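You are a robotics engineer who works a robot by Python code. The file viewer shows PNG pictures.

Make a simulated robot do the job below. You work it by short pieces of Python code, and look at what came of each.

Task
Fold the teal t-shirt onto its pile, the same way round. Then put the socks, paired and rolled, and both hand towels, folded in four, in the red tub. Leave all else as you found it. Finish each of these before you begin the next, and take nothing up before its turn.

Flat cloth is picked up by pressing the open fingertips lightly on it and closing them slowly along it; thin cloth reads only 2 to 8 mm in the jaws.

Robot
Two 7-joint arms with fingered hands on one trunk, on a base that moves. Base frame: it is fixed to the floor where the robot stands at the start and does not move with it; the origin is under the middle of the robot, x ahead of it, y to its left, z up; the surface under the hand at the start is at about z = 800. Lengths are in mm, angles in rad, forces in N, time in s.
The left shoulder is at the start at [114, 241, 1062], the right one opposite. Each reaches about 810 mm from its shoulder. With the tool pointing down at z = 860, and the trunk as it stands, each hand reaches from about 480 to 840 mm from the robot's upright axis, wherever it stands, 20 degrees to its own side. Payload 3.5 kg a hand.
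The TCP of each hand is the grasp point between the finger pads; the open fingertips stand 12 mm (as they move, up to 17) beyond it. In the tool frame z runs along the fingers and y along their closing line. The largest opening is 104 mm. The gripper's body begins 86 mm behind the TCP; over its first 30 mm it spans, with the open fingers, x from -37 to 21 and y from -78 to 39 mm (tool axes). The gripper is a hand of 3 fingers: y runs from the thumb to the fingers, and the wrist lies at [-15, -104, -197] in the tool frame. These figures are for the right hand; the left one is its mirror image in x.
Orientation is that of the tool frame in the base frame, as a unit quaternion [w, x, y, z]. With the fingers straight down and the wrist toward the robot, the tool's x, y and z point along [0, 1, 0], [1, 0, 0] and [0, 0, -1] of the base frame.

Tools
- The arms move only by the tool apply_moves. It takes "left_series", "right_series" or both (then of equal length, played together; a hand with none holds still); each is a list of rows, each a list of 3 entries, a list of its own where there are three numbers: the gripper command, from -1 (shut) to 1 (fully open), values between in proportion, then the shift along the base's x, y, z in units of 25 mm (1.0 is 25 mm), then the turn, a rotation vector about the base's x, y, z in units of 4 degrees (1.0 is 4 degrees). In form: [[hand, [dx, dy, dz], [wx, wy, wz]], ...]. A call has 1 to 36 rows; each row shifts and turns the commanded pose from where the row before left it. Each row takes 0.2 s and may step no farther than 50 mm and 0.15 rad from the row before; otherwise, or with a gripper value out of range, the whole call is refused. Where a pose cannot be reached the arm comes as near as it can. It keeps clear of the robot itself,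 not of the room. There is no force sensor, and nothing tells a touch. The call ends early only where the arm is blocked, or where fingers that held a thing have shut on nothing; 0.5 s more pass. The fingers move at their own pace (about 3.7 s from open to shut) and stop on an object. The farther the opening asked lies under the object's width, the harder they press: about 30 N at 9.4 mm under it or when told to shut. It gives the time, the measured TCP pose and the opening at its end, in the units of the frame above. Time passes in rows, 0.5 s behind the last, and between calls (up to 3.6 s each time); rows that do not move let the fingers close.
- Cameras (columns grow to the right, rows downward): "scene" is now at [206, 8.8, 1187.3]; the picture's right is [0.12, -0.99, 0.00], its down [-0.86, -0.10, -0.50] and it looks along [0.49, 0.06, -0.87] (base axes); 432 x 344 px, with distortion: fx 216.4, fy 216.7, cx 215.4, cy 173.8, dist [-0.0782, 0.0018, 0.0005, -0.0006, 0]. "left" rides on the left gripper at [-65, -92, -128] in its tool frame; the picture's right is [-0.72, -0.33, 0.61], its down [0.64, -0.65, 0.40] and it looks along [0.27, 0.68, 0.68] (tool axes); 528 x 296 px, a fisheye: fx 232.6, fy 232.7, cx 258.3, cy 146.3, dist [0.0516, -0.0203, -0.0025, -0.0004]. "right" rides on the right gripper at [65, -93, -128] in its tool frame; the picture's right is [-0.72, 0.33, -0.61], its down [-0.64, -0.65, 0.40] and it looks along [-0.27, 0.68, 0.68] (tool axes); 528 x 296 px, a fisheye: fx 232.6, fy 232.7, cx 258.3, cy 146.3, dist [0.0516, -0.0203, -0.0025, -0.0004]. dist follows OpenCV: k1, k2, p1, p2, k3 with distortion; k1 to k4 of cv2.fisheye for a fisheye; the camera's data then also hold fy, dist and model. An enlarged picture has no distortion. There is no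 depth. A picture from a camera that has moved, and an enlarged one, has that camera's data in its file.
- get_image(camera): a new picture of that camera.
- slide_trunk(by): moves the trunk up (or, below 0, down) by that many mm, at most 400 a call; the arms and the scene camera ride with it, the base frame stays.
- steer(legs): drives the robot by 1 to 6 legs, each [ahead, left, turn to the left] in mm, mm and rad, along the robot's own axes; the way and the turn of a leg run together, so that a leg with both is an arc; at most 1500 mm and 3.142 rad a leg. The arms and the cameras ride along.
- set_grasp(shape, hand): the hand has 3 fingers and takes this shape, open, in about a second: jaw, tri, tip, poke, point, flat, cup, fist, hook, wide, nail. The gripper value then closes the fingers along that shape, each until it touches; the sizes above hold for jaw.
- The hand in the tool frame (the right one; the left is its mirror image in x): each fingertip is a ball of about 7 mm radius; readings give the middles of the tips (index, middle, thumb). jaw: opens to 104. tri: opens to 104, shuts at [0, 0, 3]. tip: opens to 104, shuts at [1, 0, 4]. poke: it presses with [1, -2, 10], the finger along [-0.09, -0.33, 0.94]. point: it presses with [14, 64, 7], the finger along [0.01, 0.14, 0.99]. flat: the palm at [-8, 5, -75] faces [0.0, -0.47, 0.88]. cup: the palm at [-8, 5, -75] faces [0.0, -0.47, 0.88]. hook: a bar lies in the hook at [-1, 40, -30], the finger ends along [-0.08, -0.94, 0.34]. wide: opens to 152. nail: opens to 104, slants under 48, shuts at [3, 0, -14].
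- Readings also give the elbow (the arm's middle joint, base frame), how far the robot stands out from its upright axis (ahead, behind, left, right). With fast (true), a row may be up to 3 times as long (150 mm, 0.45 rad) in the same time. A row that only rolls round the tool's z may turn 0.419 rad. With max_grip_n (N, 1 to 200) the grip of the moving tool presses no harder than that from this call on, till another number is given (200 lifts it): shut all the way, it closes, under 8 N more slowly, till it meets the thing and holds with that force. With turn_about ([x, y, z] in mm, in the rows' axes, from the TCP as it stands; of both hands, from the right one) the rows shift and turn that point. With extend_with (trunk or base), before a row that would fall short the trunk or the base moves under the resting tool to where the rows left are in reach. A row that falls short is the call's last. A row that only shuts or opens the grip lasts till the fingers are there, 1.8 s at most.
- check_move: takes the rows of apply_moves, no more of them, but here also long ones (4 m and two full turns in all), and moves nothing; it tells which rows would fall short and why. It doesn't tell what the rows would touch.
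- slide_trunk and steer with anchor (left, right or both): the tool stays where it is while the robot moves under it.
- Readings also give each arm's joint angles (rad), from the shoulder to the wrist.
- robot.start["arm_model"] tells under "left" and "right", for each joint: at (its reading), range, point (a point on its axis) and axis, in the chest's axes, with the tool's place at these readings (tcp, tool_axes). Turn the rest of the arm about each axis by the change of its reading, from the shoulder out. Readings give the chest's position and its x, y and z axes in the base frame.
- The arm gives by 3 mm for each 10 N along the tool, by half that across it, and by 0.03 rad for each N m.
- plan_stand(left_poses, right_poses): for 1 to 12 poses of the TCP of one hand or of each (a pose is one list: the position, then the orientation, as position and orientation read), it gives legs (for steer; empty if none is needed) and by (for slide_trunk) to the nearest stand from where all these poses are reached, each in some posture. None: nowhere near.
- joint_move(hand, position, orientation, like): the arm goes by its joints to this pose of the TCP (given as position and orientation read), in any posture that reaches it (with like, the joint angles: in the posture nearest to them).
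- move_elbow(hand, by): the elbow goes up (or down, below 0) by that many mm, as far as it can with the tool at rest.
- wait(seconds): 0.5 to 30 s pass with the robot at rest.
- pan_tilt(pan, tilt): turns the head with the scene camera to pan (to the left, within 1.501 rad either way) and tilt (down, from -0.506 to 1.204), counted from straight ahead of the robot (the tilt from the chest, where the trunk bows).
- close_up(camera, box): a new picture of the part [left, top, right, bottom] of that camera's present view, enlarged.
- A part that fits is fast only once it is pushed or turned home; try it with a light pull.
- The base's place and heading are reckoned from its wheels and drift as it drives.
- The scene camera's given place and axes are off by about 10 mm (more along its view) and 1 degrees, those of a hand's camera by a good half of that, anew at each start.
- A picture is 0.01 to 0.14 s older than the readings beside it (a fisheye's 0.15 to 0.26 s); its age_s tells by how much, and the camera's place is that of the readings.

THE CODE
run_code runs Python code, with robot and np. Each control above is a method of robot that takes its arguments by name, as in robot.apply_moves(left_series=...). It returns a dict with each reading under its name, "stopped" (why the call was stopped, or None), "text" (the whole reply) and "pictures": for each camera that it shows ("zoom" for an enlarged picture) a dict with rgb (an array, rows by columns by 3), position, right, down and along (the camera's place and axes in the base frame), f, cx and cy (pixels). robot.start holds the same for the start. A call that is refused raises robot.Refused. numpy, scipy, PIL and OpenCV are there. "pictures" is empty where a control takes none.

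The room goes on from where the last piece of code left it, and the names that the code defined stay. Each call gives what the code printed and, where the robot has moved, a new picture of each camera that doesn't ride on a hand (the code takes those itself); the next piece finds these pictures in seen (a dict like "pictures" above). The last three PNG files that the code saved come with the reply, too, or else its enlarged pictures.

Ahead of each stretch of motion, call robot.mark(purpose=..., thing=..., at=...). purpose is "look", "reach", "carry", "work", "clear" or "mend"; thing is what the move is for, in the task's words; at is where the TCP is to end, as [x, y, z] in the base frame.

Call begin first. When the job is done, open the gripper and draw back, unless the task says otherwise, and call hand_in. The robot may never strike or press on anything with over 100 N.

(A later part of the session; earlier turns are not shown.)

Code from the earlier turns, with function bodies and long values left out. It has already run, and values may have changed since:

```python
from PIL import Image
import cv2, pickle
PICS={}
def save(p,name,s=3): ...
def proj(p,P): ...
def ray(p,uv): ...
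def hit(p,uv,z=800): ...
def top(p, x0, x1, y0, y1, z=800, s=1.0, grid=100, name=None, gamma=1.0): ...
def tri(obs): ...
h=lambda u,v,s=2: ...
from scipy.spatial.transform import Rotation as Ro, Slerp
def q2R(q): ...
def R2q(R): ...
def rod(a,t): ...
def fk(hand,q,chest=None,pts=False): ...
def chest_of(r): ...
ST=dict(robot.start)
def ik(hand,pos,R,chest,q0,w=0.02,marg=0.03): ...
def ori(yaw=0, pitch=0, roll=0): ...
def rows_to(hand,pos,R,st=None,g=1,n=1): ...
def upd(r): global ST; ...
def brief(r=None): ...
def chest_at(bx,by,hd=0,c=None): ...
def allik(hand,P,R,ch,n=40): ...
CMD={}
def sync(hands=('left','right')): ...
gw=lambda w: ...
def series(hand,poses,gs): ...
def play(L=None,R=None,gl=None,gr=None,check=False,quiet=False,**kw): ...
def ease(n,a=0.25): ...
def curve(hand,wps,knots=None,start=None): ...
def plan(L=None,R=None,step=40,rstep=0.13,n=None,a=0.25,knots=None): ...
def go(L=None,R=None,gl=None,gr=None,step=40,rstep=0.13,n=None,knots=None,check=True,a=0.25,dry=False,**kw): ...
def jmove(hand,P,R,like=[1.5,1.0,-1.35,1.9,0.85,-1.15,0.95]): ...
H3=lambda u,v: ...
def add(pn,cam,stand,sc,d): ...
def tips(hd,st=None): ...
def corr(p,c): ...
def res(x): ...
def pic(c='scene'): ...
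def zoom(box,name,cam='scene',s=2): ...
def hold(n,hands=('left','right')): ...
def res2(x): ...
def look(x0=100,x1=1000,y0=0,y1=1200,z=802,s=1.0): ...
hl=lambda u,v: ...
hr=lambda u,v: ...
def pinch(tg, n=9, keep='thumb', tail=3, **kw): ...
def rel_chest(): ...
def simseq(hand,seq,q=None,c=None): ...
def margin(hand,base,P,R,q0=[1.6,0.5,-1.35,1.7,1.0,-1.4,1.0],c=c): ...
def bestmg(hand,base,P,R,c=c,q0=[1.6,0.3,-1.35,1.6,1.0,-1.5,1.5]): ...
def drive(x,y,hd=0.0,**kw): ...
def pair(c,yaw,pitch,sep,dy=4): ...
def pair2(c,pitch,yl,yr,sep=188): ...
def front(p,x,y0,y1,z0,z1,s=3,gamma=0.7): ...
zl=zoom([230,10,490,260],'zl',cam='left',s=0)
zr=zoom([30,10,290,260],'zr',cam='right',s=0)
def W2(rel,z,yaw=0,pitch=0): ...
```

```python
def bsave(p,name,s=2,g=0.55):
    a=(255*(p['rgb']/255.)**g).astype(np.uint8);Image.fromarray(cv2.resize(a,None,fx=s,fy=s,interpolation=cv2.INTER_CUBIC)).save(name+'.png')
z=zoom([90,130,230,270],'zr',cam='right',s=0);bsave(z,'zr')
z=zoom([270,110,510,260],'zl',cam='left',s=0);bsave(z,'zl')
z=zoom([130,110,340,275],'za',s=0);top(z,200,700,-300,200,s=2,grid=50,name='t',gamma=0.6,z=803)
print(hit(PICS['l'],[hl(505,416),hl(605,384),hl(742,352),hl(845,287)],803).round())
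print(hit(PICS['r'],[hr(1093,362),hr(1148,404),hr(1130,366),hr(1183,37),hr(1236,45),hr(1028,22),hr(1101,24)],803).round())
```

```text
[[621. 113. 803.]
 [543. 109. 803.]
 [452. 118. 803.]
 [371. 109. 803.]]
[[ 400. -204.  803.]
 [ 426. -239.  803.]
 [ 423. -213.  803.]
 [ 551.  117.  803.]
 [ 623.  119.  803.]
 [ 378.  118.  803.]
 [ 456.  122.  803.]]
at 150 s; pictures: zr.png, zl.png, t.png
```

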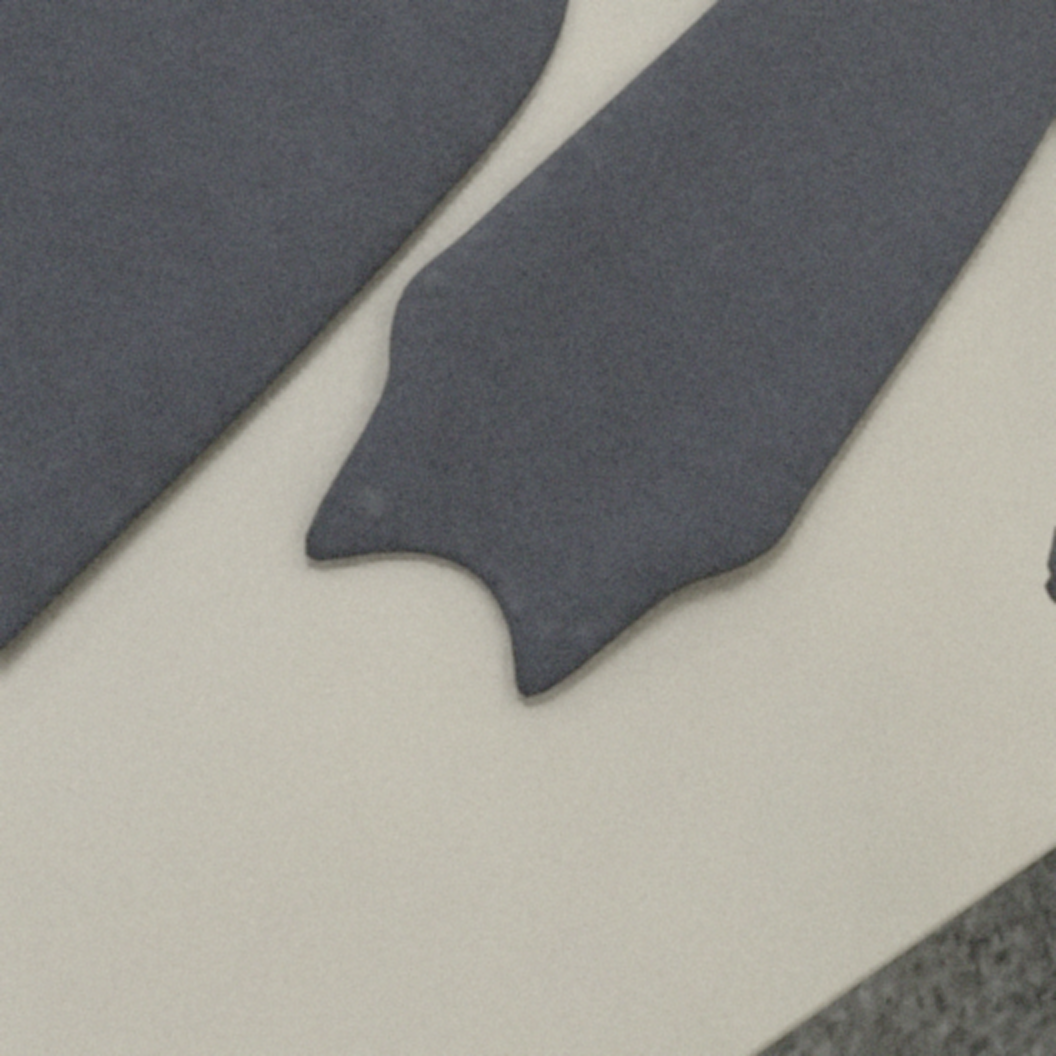

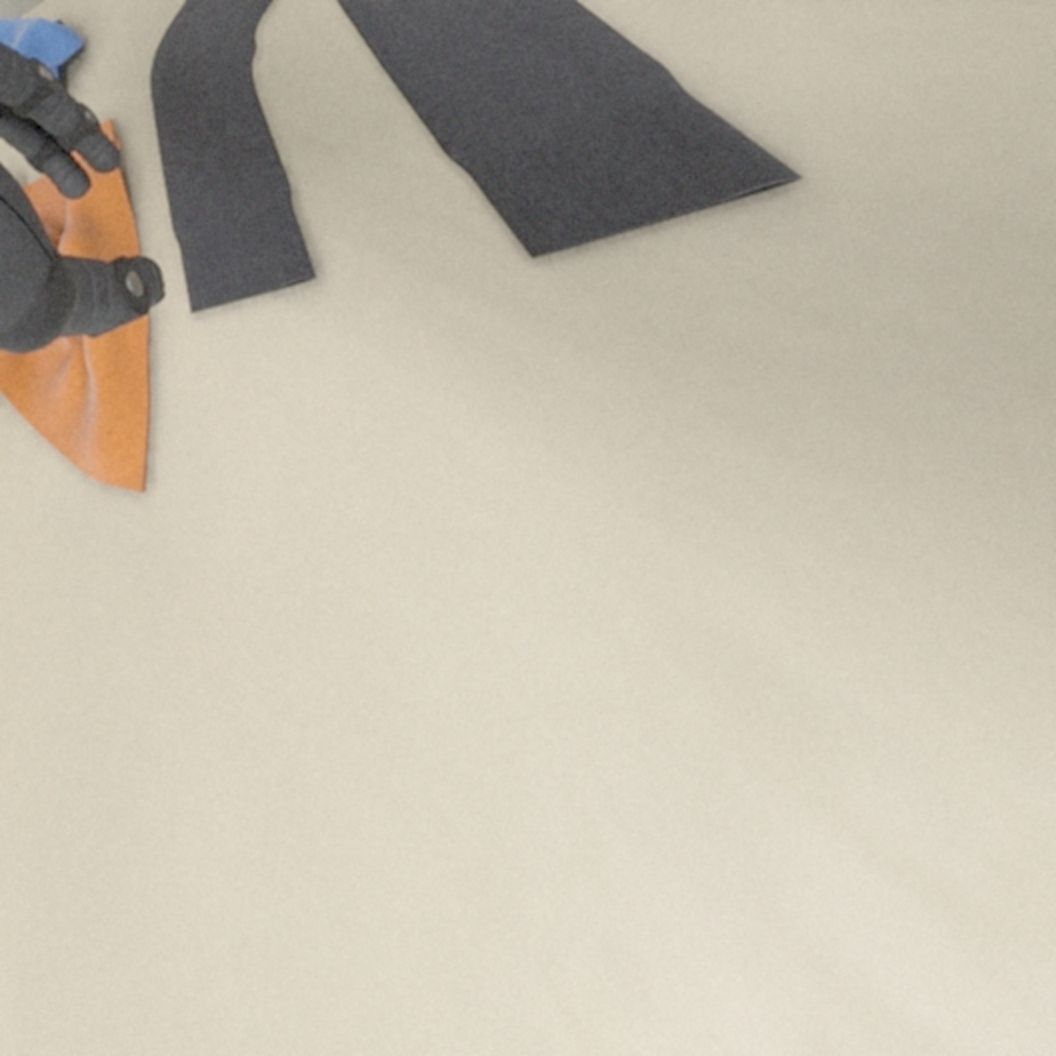

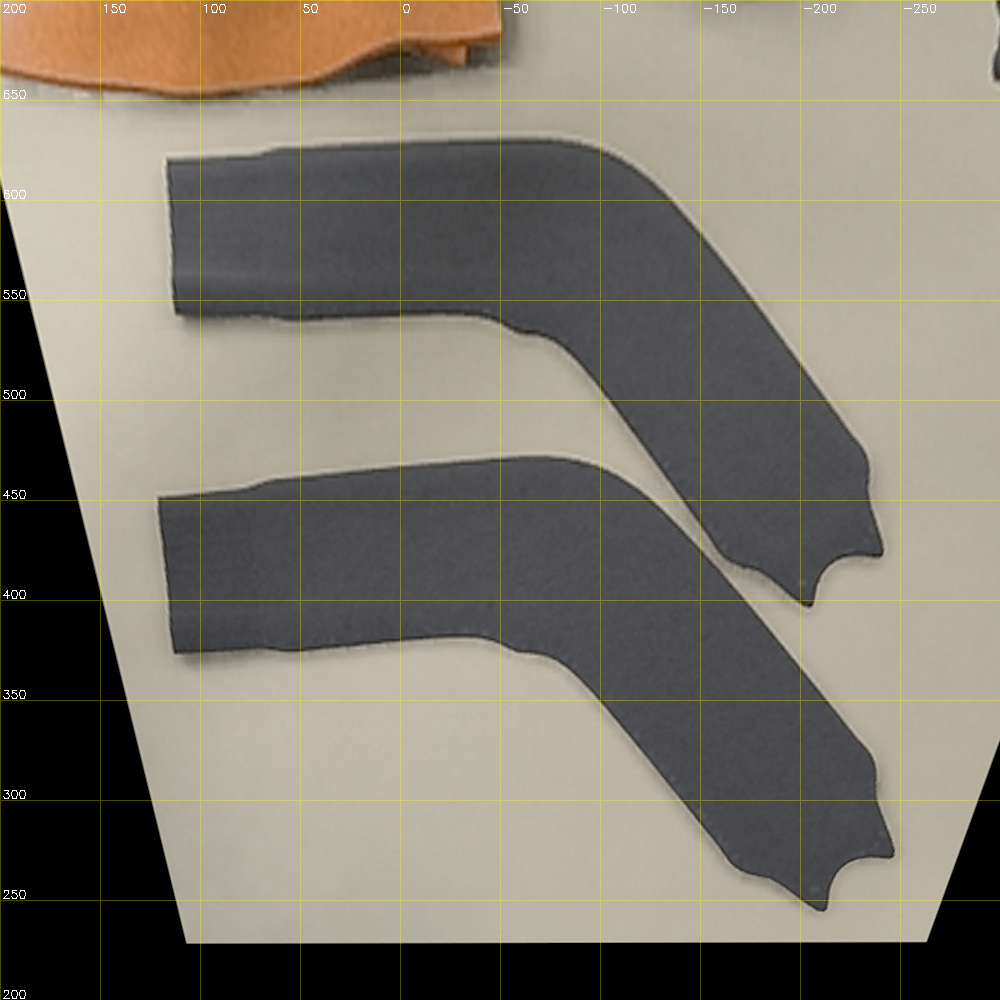

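```python
robot.mark(purpose='reach',thing='socks',at=[583,79,812])
r=go([([578,88,880],ori(-82,1)),([583,79,835],ori(-88,1)),([583,79,811.5],ori(-88,1))],[([455,-205,880],ori(37,1)),([447,-193,835],ori(37,1)),([447,-193,811.5],ori(37,1))],step=30,knots=[0,0.45,0.78,1])
r=pinch({'left':-1.2,'right':-1.2},n=7)
def lookd(x0=180,x1=750,y0=-330,y1=250,z=804,box=None,s=1.8):
    PICS['l']=pic('left');PICS['r']=pic('right');PICS['s']=pic()
    a=np.hstack([cv2.resize(PICS[k]['rgb'],None,fx=1.7,fy=1.7,interpolation=cv2.INTER_CUBIC) for k in 'lr'])
    Image.fromarray((255*(a/255.)**0.6).astype(np.uint8)).save('lr.png')
    if box is None:
        uv=proj(PICS['s'],[[x,y,800] for x in (x0,x1) for y in (y0,y1)]);box=[max(0,uv[:,0].min()),max(0,uv[:,1].min()),min(432,uv[:,0].max()),min(344,uv[:,1].max())]
    zz=zoom(box,'za',s=0);bsave(zz,'za',s=3,g=0.6);top(zz,x0,x1,y0,y1,s=s,grid=50,name='t',gamma=0.6,z=z)
lookd()
```

```text
CHECK: every row is in reach
   left err [ 0.  -0.5  2.4] w 35.2 tips [[-5.8, 26.3, 4.7], [11.2, 24.6, 3.2], [0.5, -25.3, 2.1]]
   right err [ 0.  -0.3  2.2] w 41.5 tips [[6.2, 27.0, 3.6], [-11.1, 27.0, 3.0], [-0.6, -28.3, 2.4]]
   left err [-0.4 -0.6  1.5] w 5.0 tips [[-4.9, 10.6, 2.6], [11.0, 6.5, 2.2], [0.0, -2.0, 0.4]]
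   right err [-0.6 -0.5  2.1] w 5.0 tips [[6.3, 10.4, 3.3], [-11.7, 7.2, 1.7], [0.3, -1.4, 0.5]]
at 154 s; pictures: scene, lr.png, za.png, t.png
```

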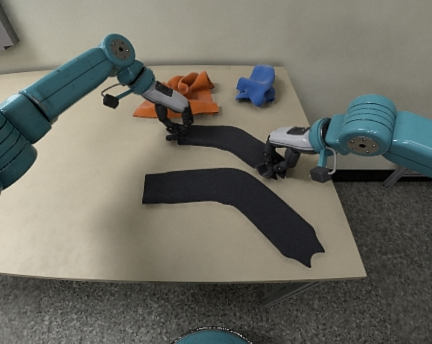

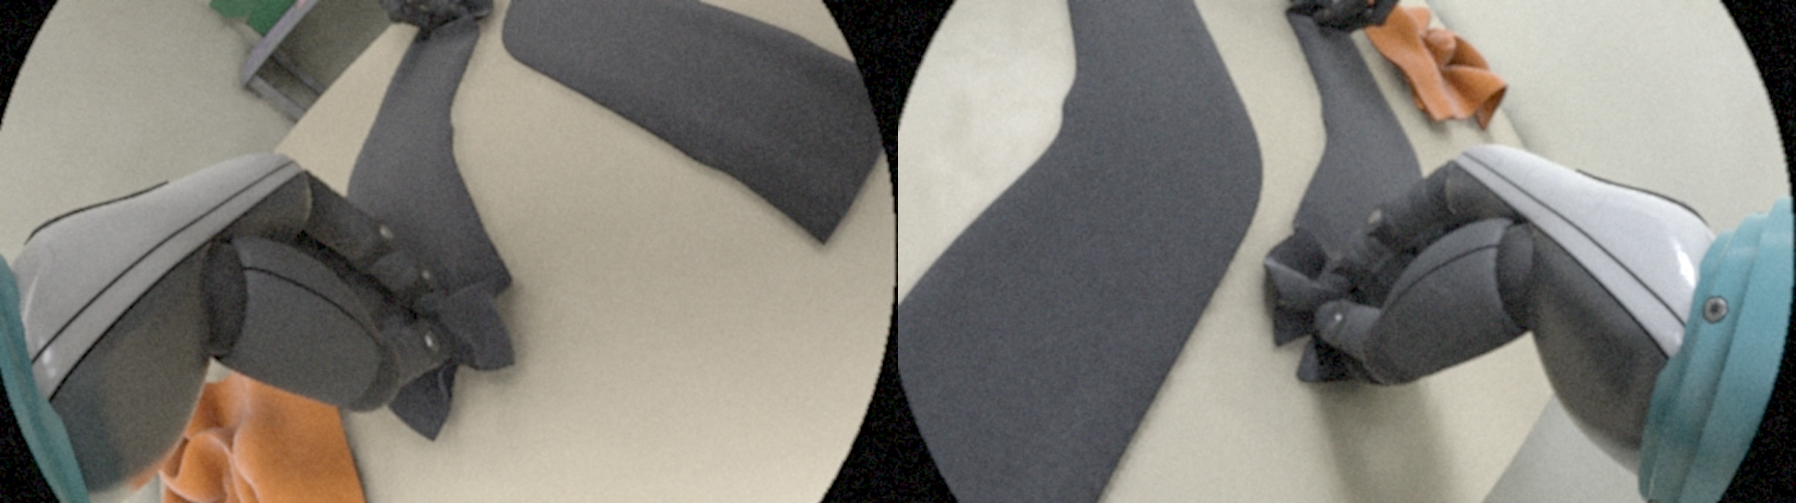

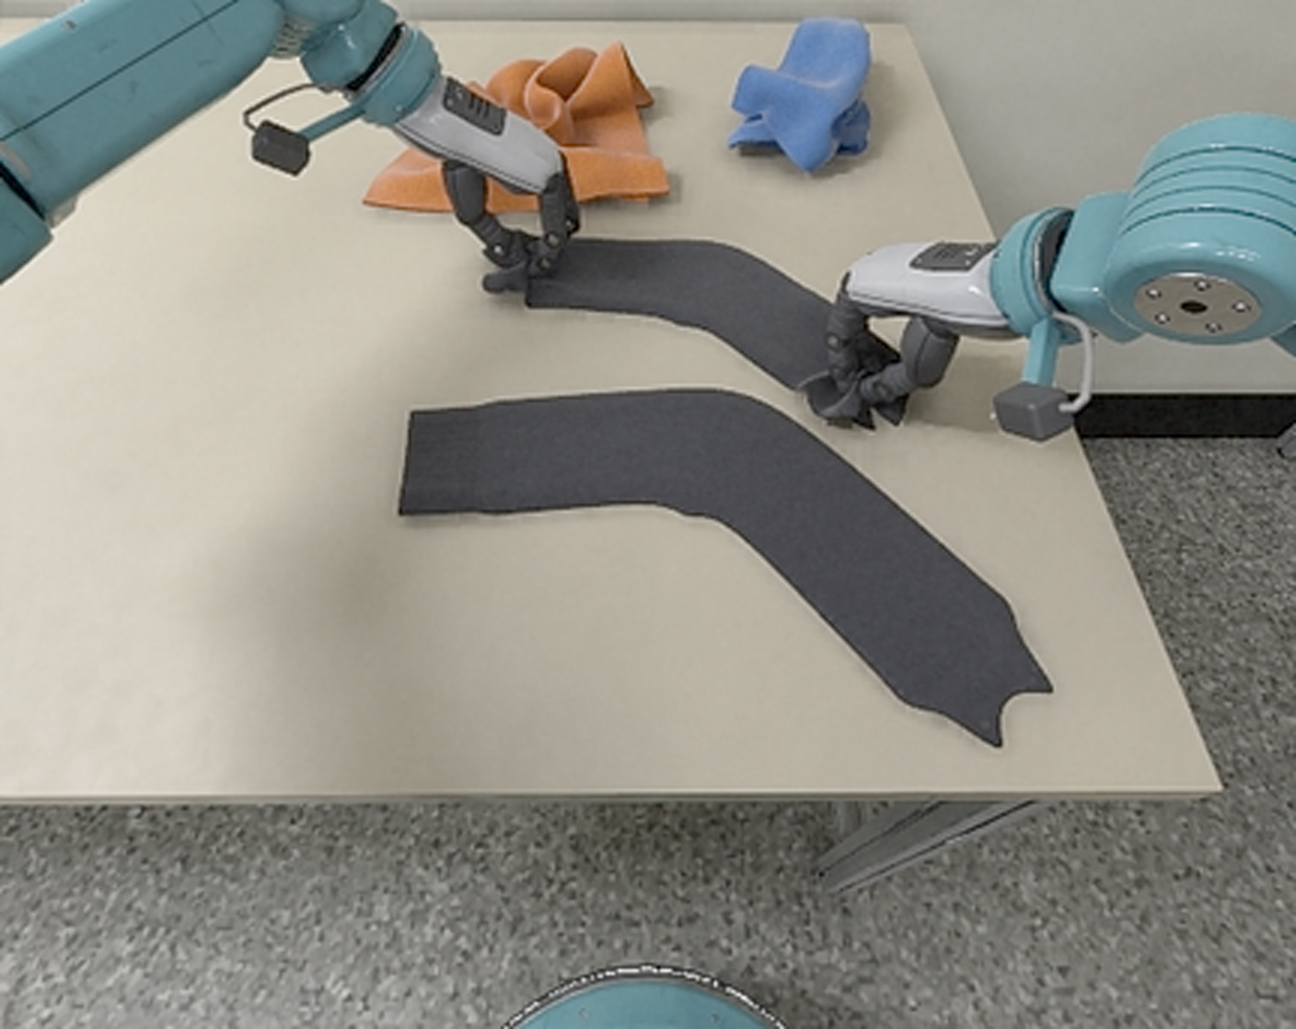

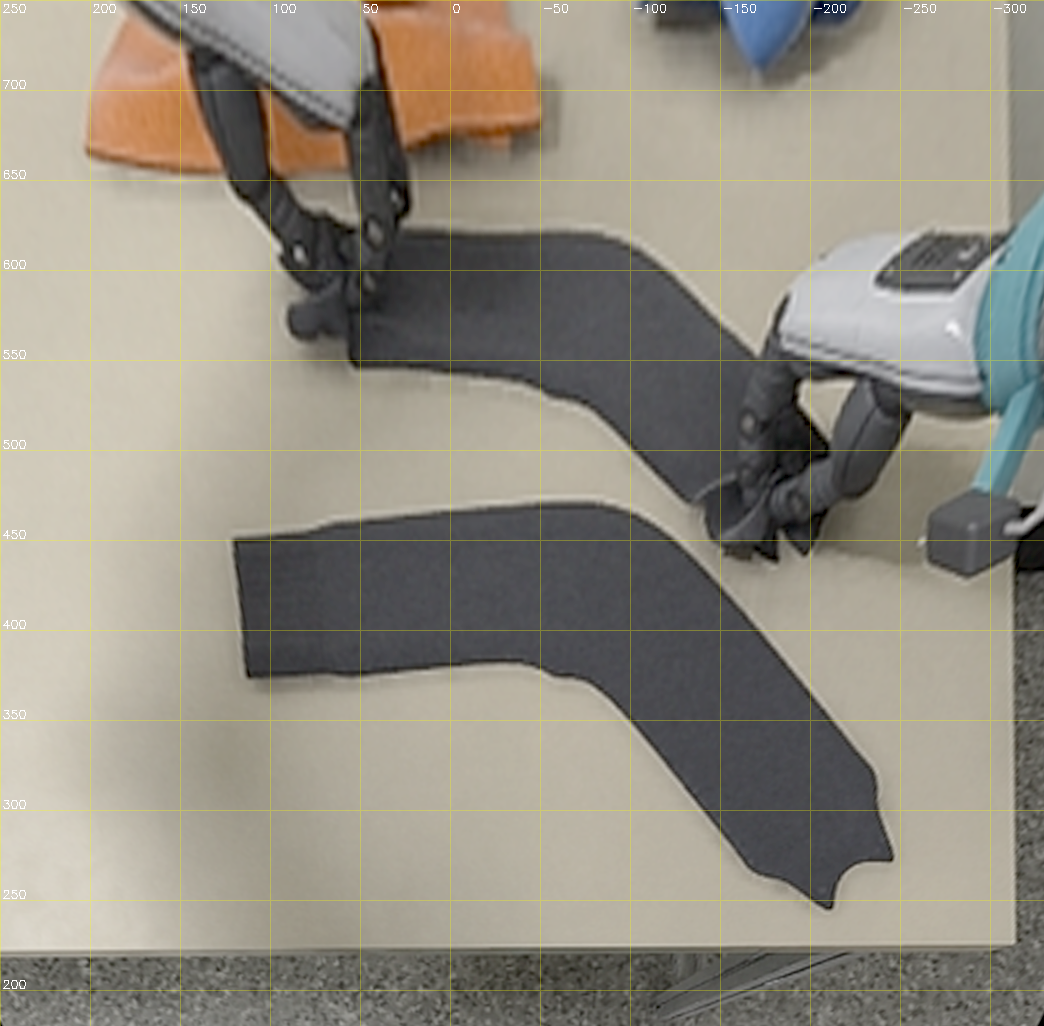

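```python
robot.mark(purpose='carry',thing='socks',at=[417,60,820])
r=go([[580,60,830],[572,60,848]],[[462,-180,830],[459,-181,848]],step=16)
drive(-225,-32.5,-0.013)
lookd()
```

```text
CHECK: every row is in reach
   left err [ 0.2 -0.2  0.2] w 3.0 tips [[-5.3, 9.9, 4.2], [11.0, 6.5, 2.2], [0.0, -2.0, 0.4]]
   right err [-0.8 -1.1 -0.6] w 4.0 tips [[8.1, 10.2, 4.4], [-10.1, 7.0, 2.4], [1.8, -0.9, 1.2]]
base [-227.1, -31.8, -0.011] None L [417.3, 59.9, 848.3] 3.0 R [303.7, -181.6, 848.3] 4.0
at 157 s; pictures: scene, lr.png, za.png, t.png
```

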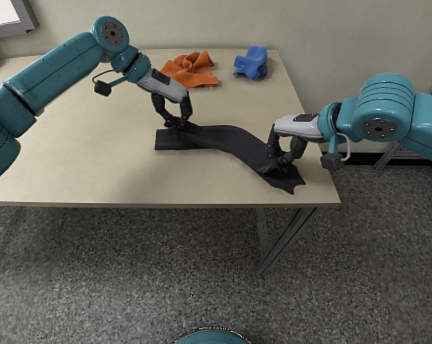

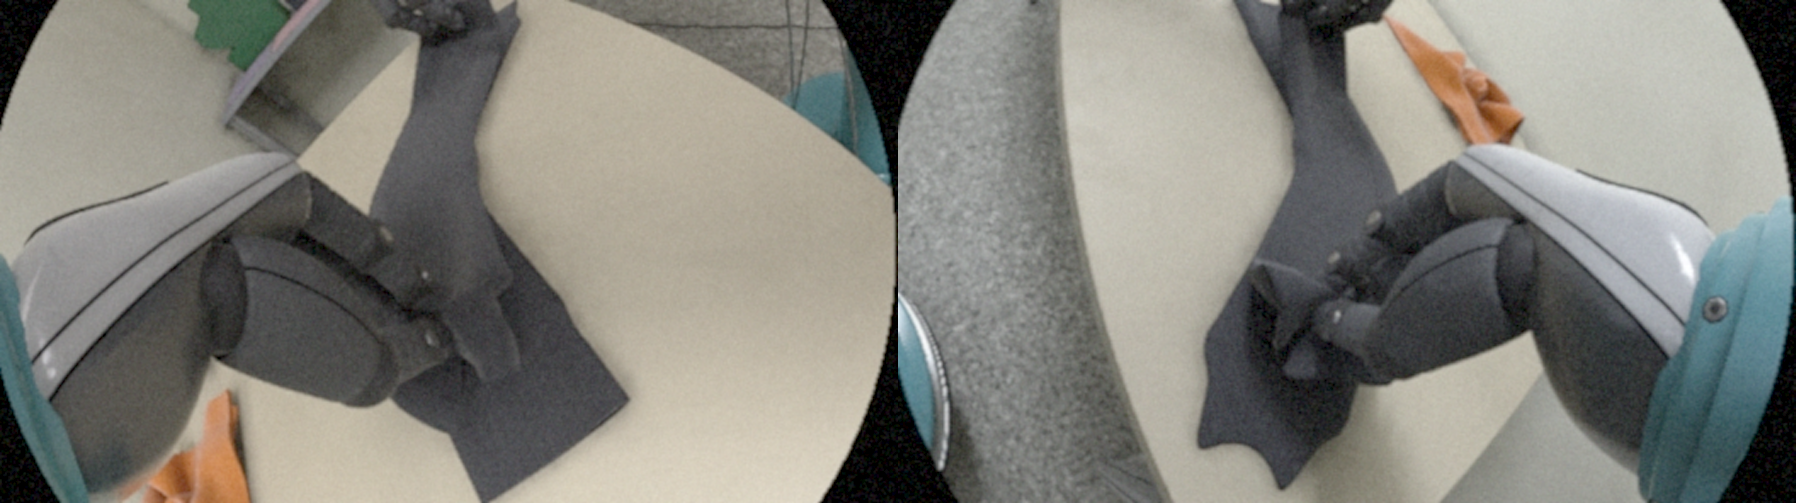

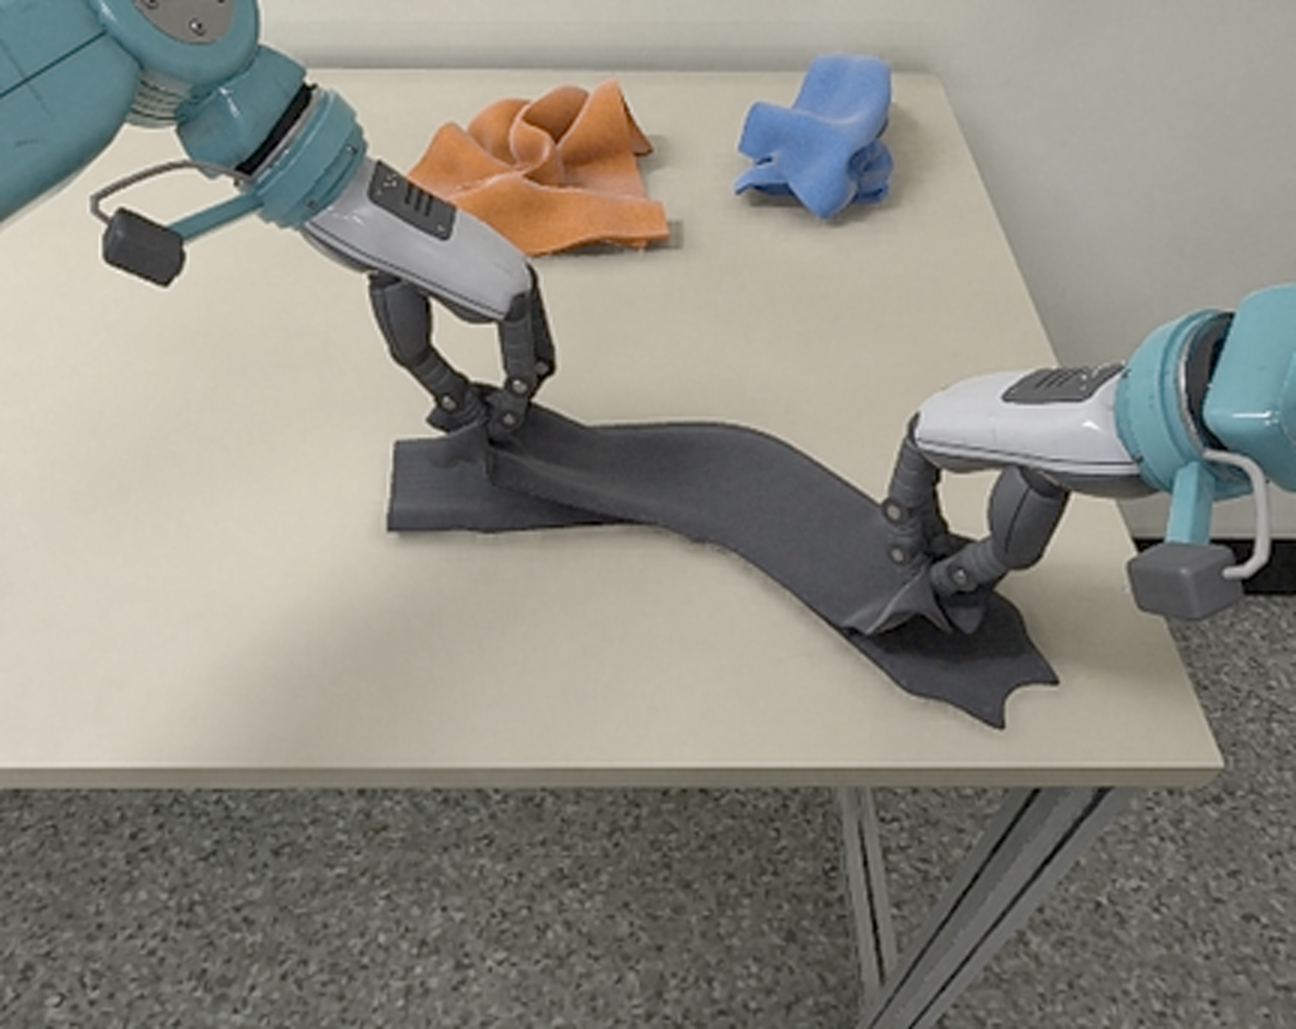

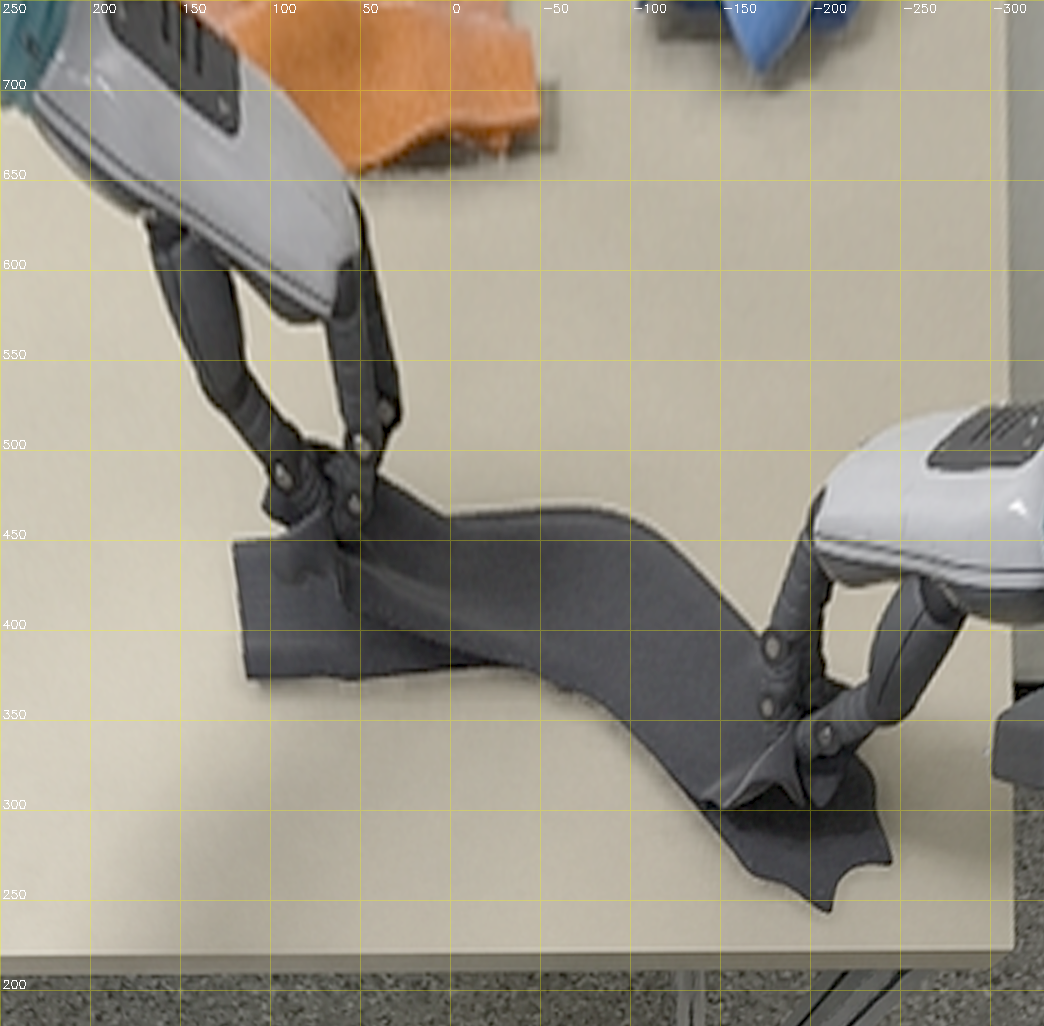

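```python
r=go([([416,61,819],ori(-86,1))],[([309,-181,819],ori(39,1))],step=12)
n=7;k=np.linspace(0,1,n+1)[1:];kk=np.r_[0,k[:-1]]
Lp=[(np.array([416-1.5*a,61+20*a,819]),ori(-86,1)) for a in kk];Rp=[(np.array([309-15*a,-181-12*a,819]),ori(39,1)) for a in kk]
r=play(Lp+Lp[-1:],Rp+Rp[-1:],[-1+(gw(52)+1)*a for a in k]+[gw(52)],[-1+(gw(56)+1)*a for a in k]+[gw(56)])
lookd()
```

```text
CHECK: every row is in reach
   left err [-0.5  0.  -0.2] w 3.0 tips [[-5.3, 9.9, 4.2], [11.0, 6.5, 2.2], [0.0, -2.0, 0.4]]
   right err [-0.4 -0.2  0.2] w 4.0 tips [[8.1, 10.2, 4.4], [-10.1, 7.0, 2.4], [1.8, -0.9, 1.2]]
   left err [-0.7 -0.1  0. ] w 50.0 tips [[-5.1, 32.9, 4.3], [11.4, 32.9, 4.5], [-0.3, -33.1, 3.5]]
   right err [-0.1 -0.  -0.4] w 52.8 tips [[6.3, 34.8, 4.7], [-11.4, 34.8, 4.1], [-0.5, -36.1, 3.0]]
at 161 s; pictures: scene, lr.png, za.png, t.png
```

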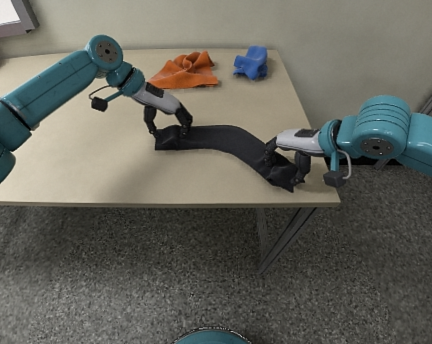

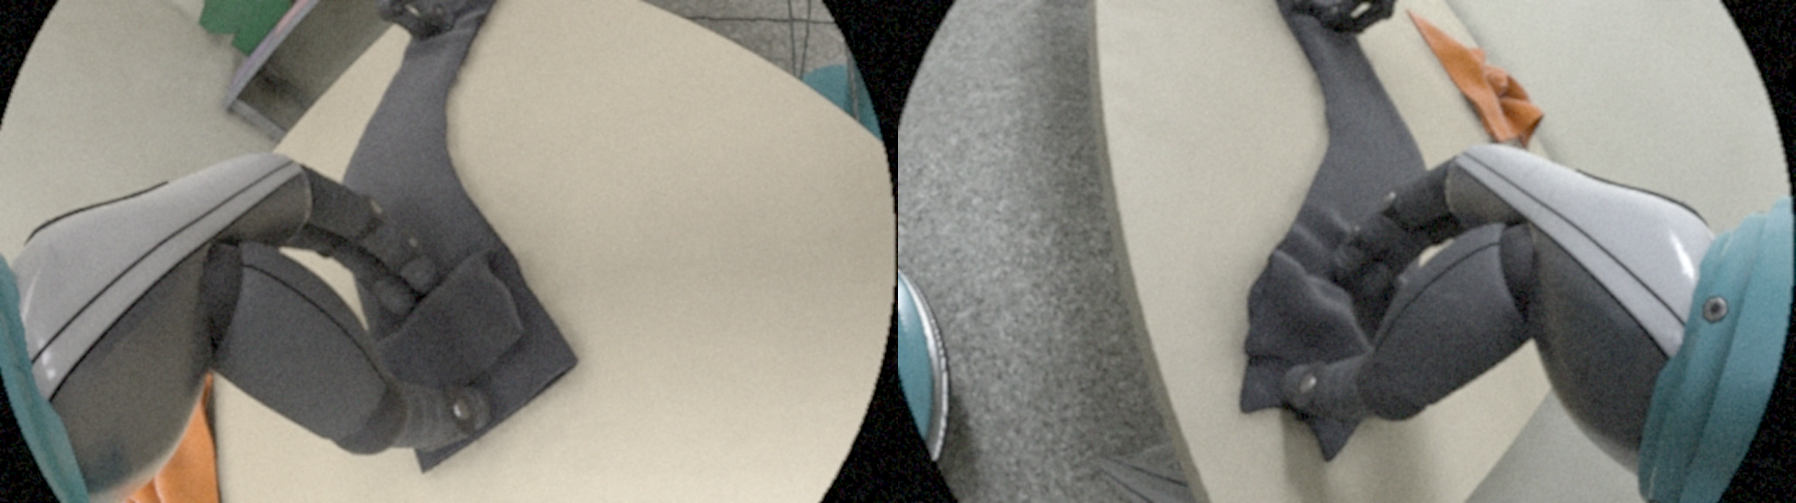

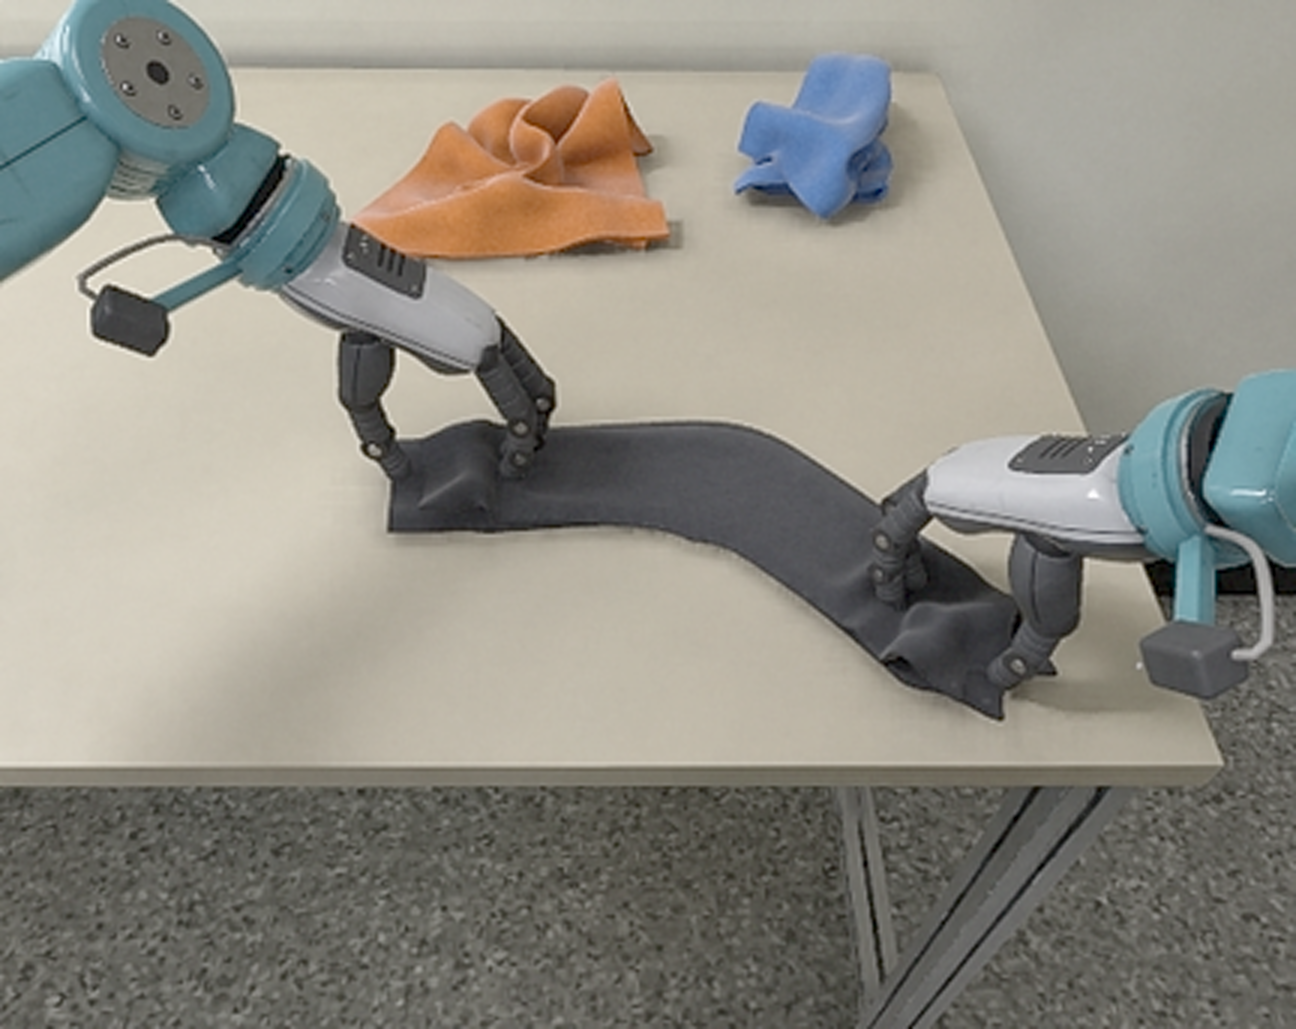

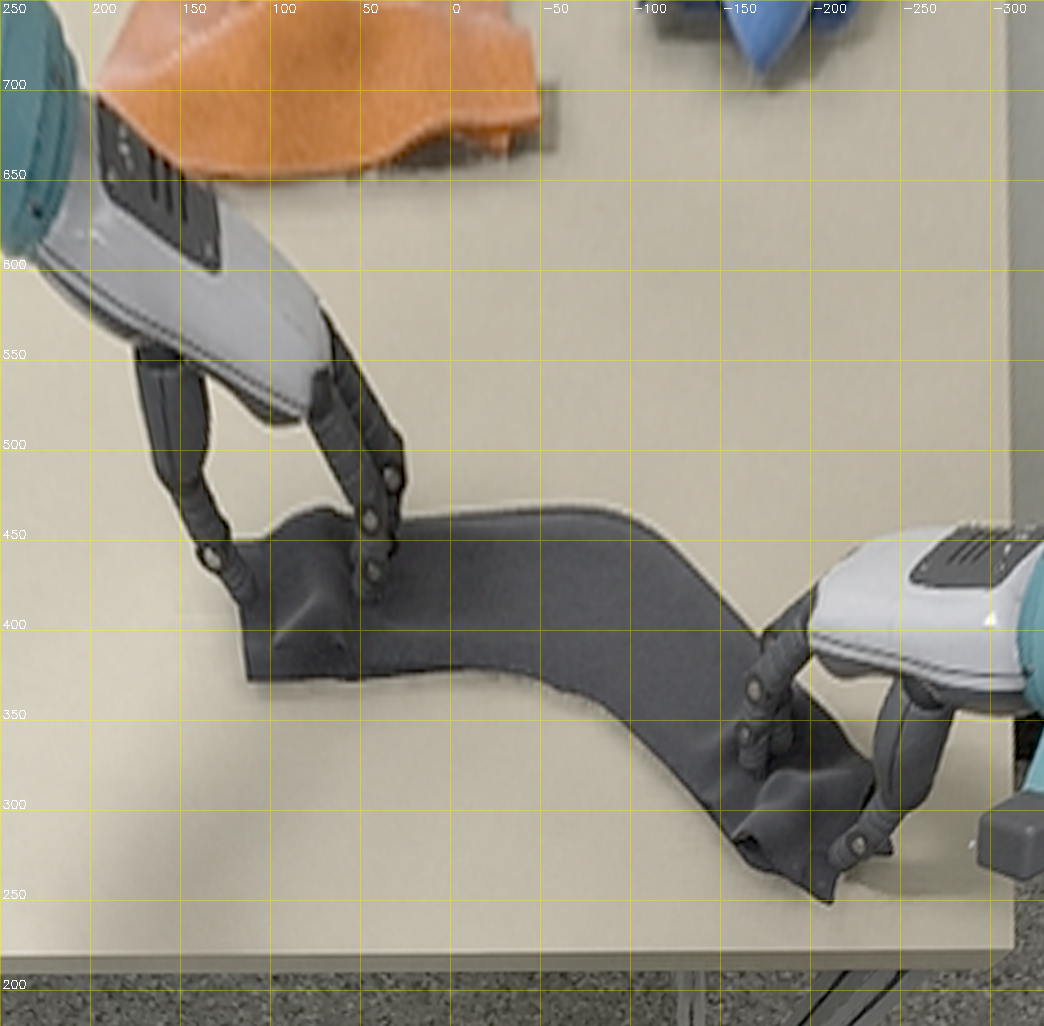

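```python
robot.mark(purpose='work',thing='socks',at=[335,-162,828])
r=go([([414,105,822],ori(-86,-4)),([412,150,822],ori(-86,-6)),([412,175,850],ori(-80,-4)),([415,250,930],ori(-55,0))],None,step=22)
r=go(None,[([294,-193,814],ori(39,4))],step=8,check=False)
r=pinch({'right':-1.1},n=9)
lookd(x0=200,x1=520,y0=-300,y1=160,s=2.5)
```

```text
CHECK: every row is in reach
   left err [-0.6  0.3 -0.6] w 50.5 tips [[-5.1, 32.9, 4.3], [11.4, 32.9, 4.5], [0.2, -34.2, 3.2]]
   right err [0.2 0.5 1.4] w 54.2 tips [[6.3, 34.8, 4.7], [-11.4, 34.8, 4.1], [-0.5, -36.1, 3.0]]
   right err [0.1 0.6 0.9] w 7.0 tips [[6.9, 11.3, 3.9], [-11.2, 7.6, 1.4], [3.4, -1.6, -1.2]]
at 168 s; pictures: scene, lr.png, za.png, t.png
```

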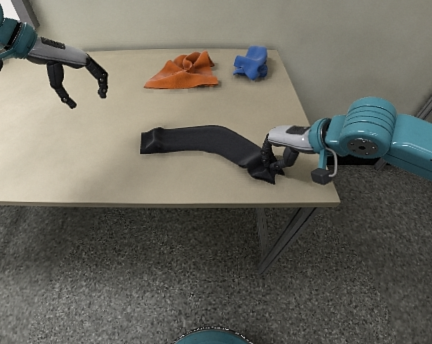

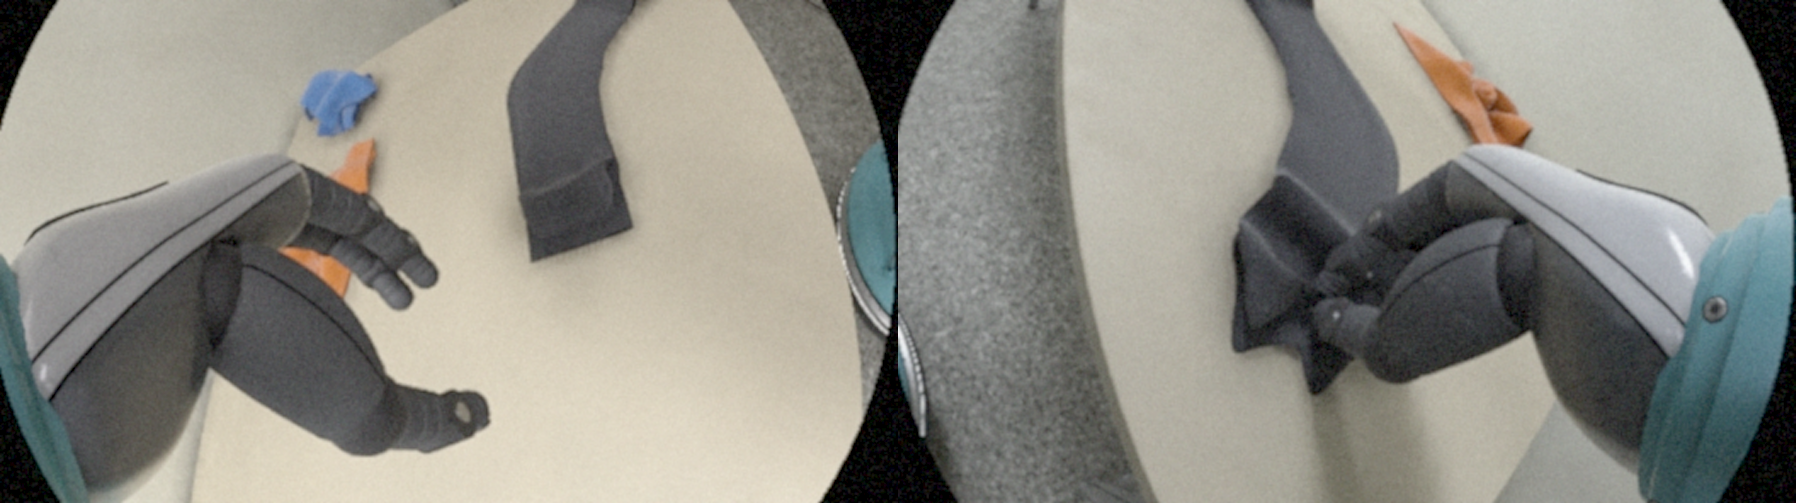

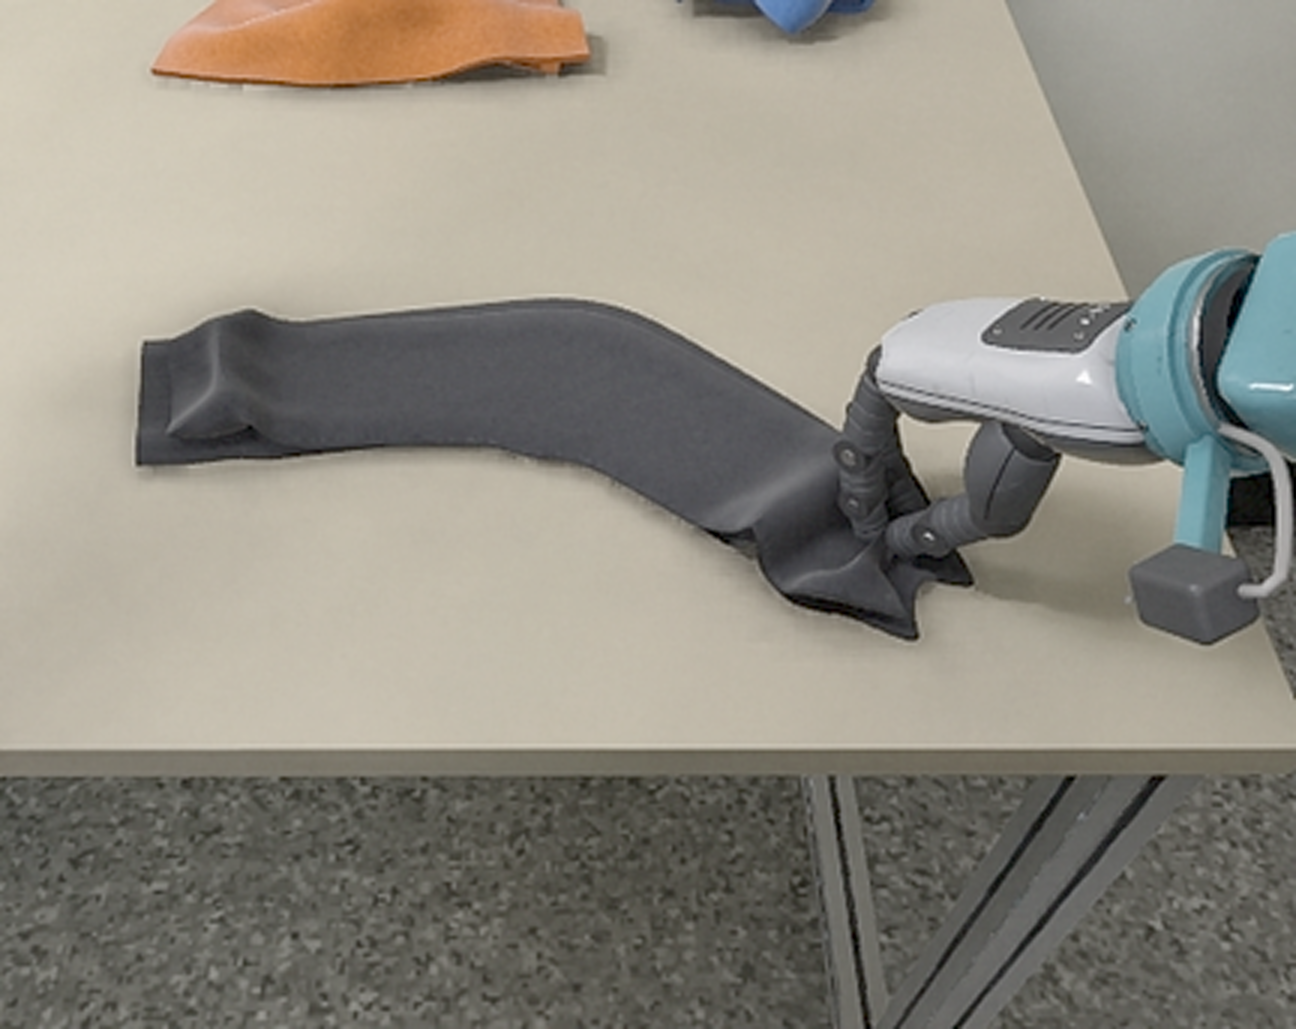

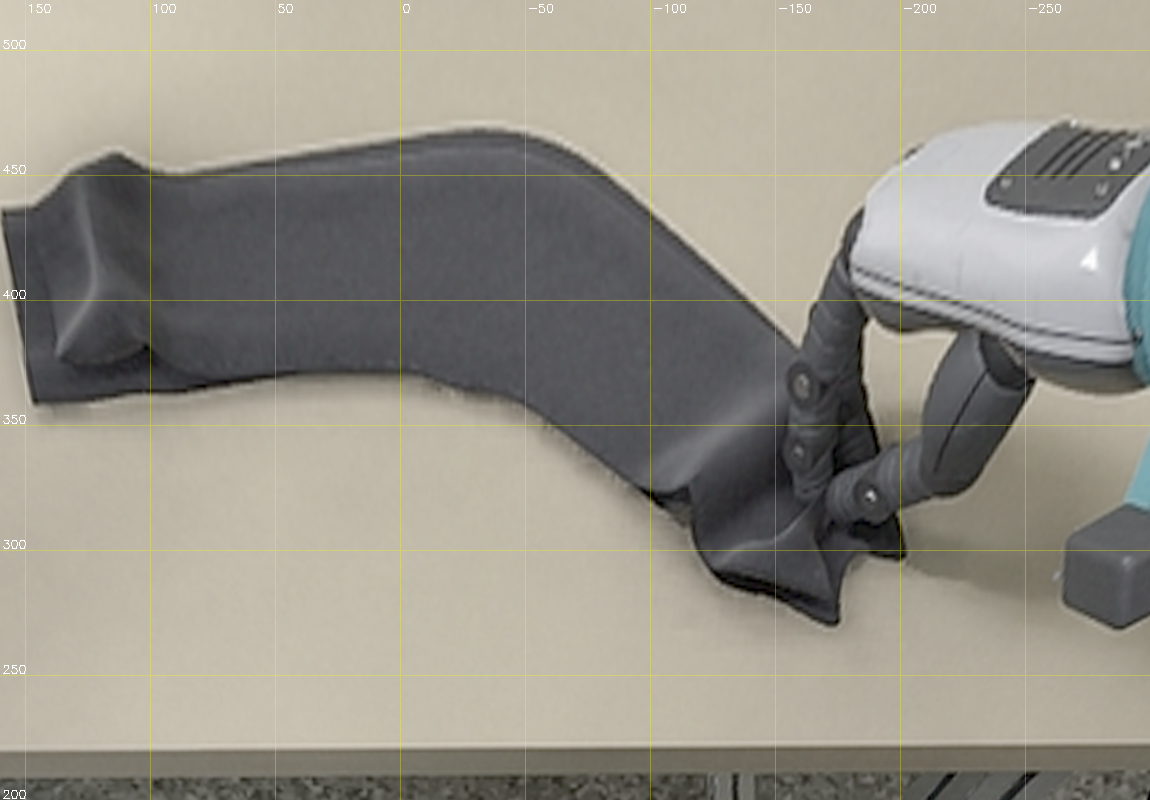

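```python
print(CMD['right'][0])
u39=np.array([np.cos(np.radians(39)),np.sin(np.radians(39)),0])
p0=CMD['right'][0].copy()
R=[(p0+u39*2+[0,0,20],ori(40,-10)),(p0+u39*12+[0,0,36],ori(41,-28)),(p0+u39*30+[0,0,36],ori(42,-45))]
r=go(None,R,step=14,rstep=0.11);brief()
lookd(x0=200,x1=520,y0=-300,y1=160,s=2.5)
```

```text
[ 314.60213944 -176.31671643  814.        ]
CHECK: every row is in reach
   right err [-0.6  0.2 -0.4] w 2.8 tips [[5.5, 12.0, 6.1], [-10.6, 6.0, 0.8], [0.8, 0.8, 0.6]]
t 170.8 stopped None base [-228.5, -31.0, -0.007] chest [-133.3, -33.1, 1066.2] trunk [-161.0, 593.0]
  left [414.4, 250.2, 929.7] [-0.002, 0.954, 0.301, -0.001] w 50.5 q [1.773, 0.866, -1.218, 1.262, 1.782, -1.3, -0.581] elb [107.1, 417.0, 1056.0]
  right [337.3, -157.2, 849.6] [-0.156, 0.374, 0.845, -0.349] w 2.8 q [1.822, 0.199, -1.525, 1.026, 1.546, -1.735, 0.082] elb [185.0, -307.9, 1057.0]
at 171 s; pictures: scene, lr.png, za.png, t.png
```

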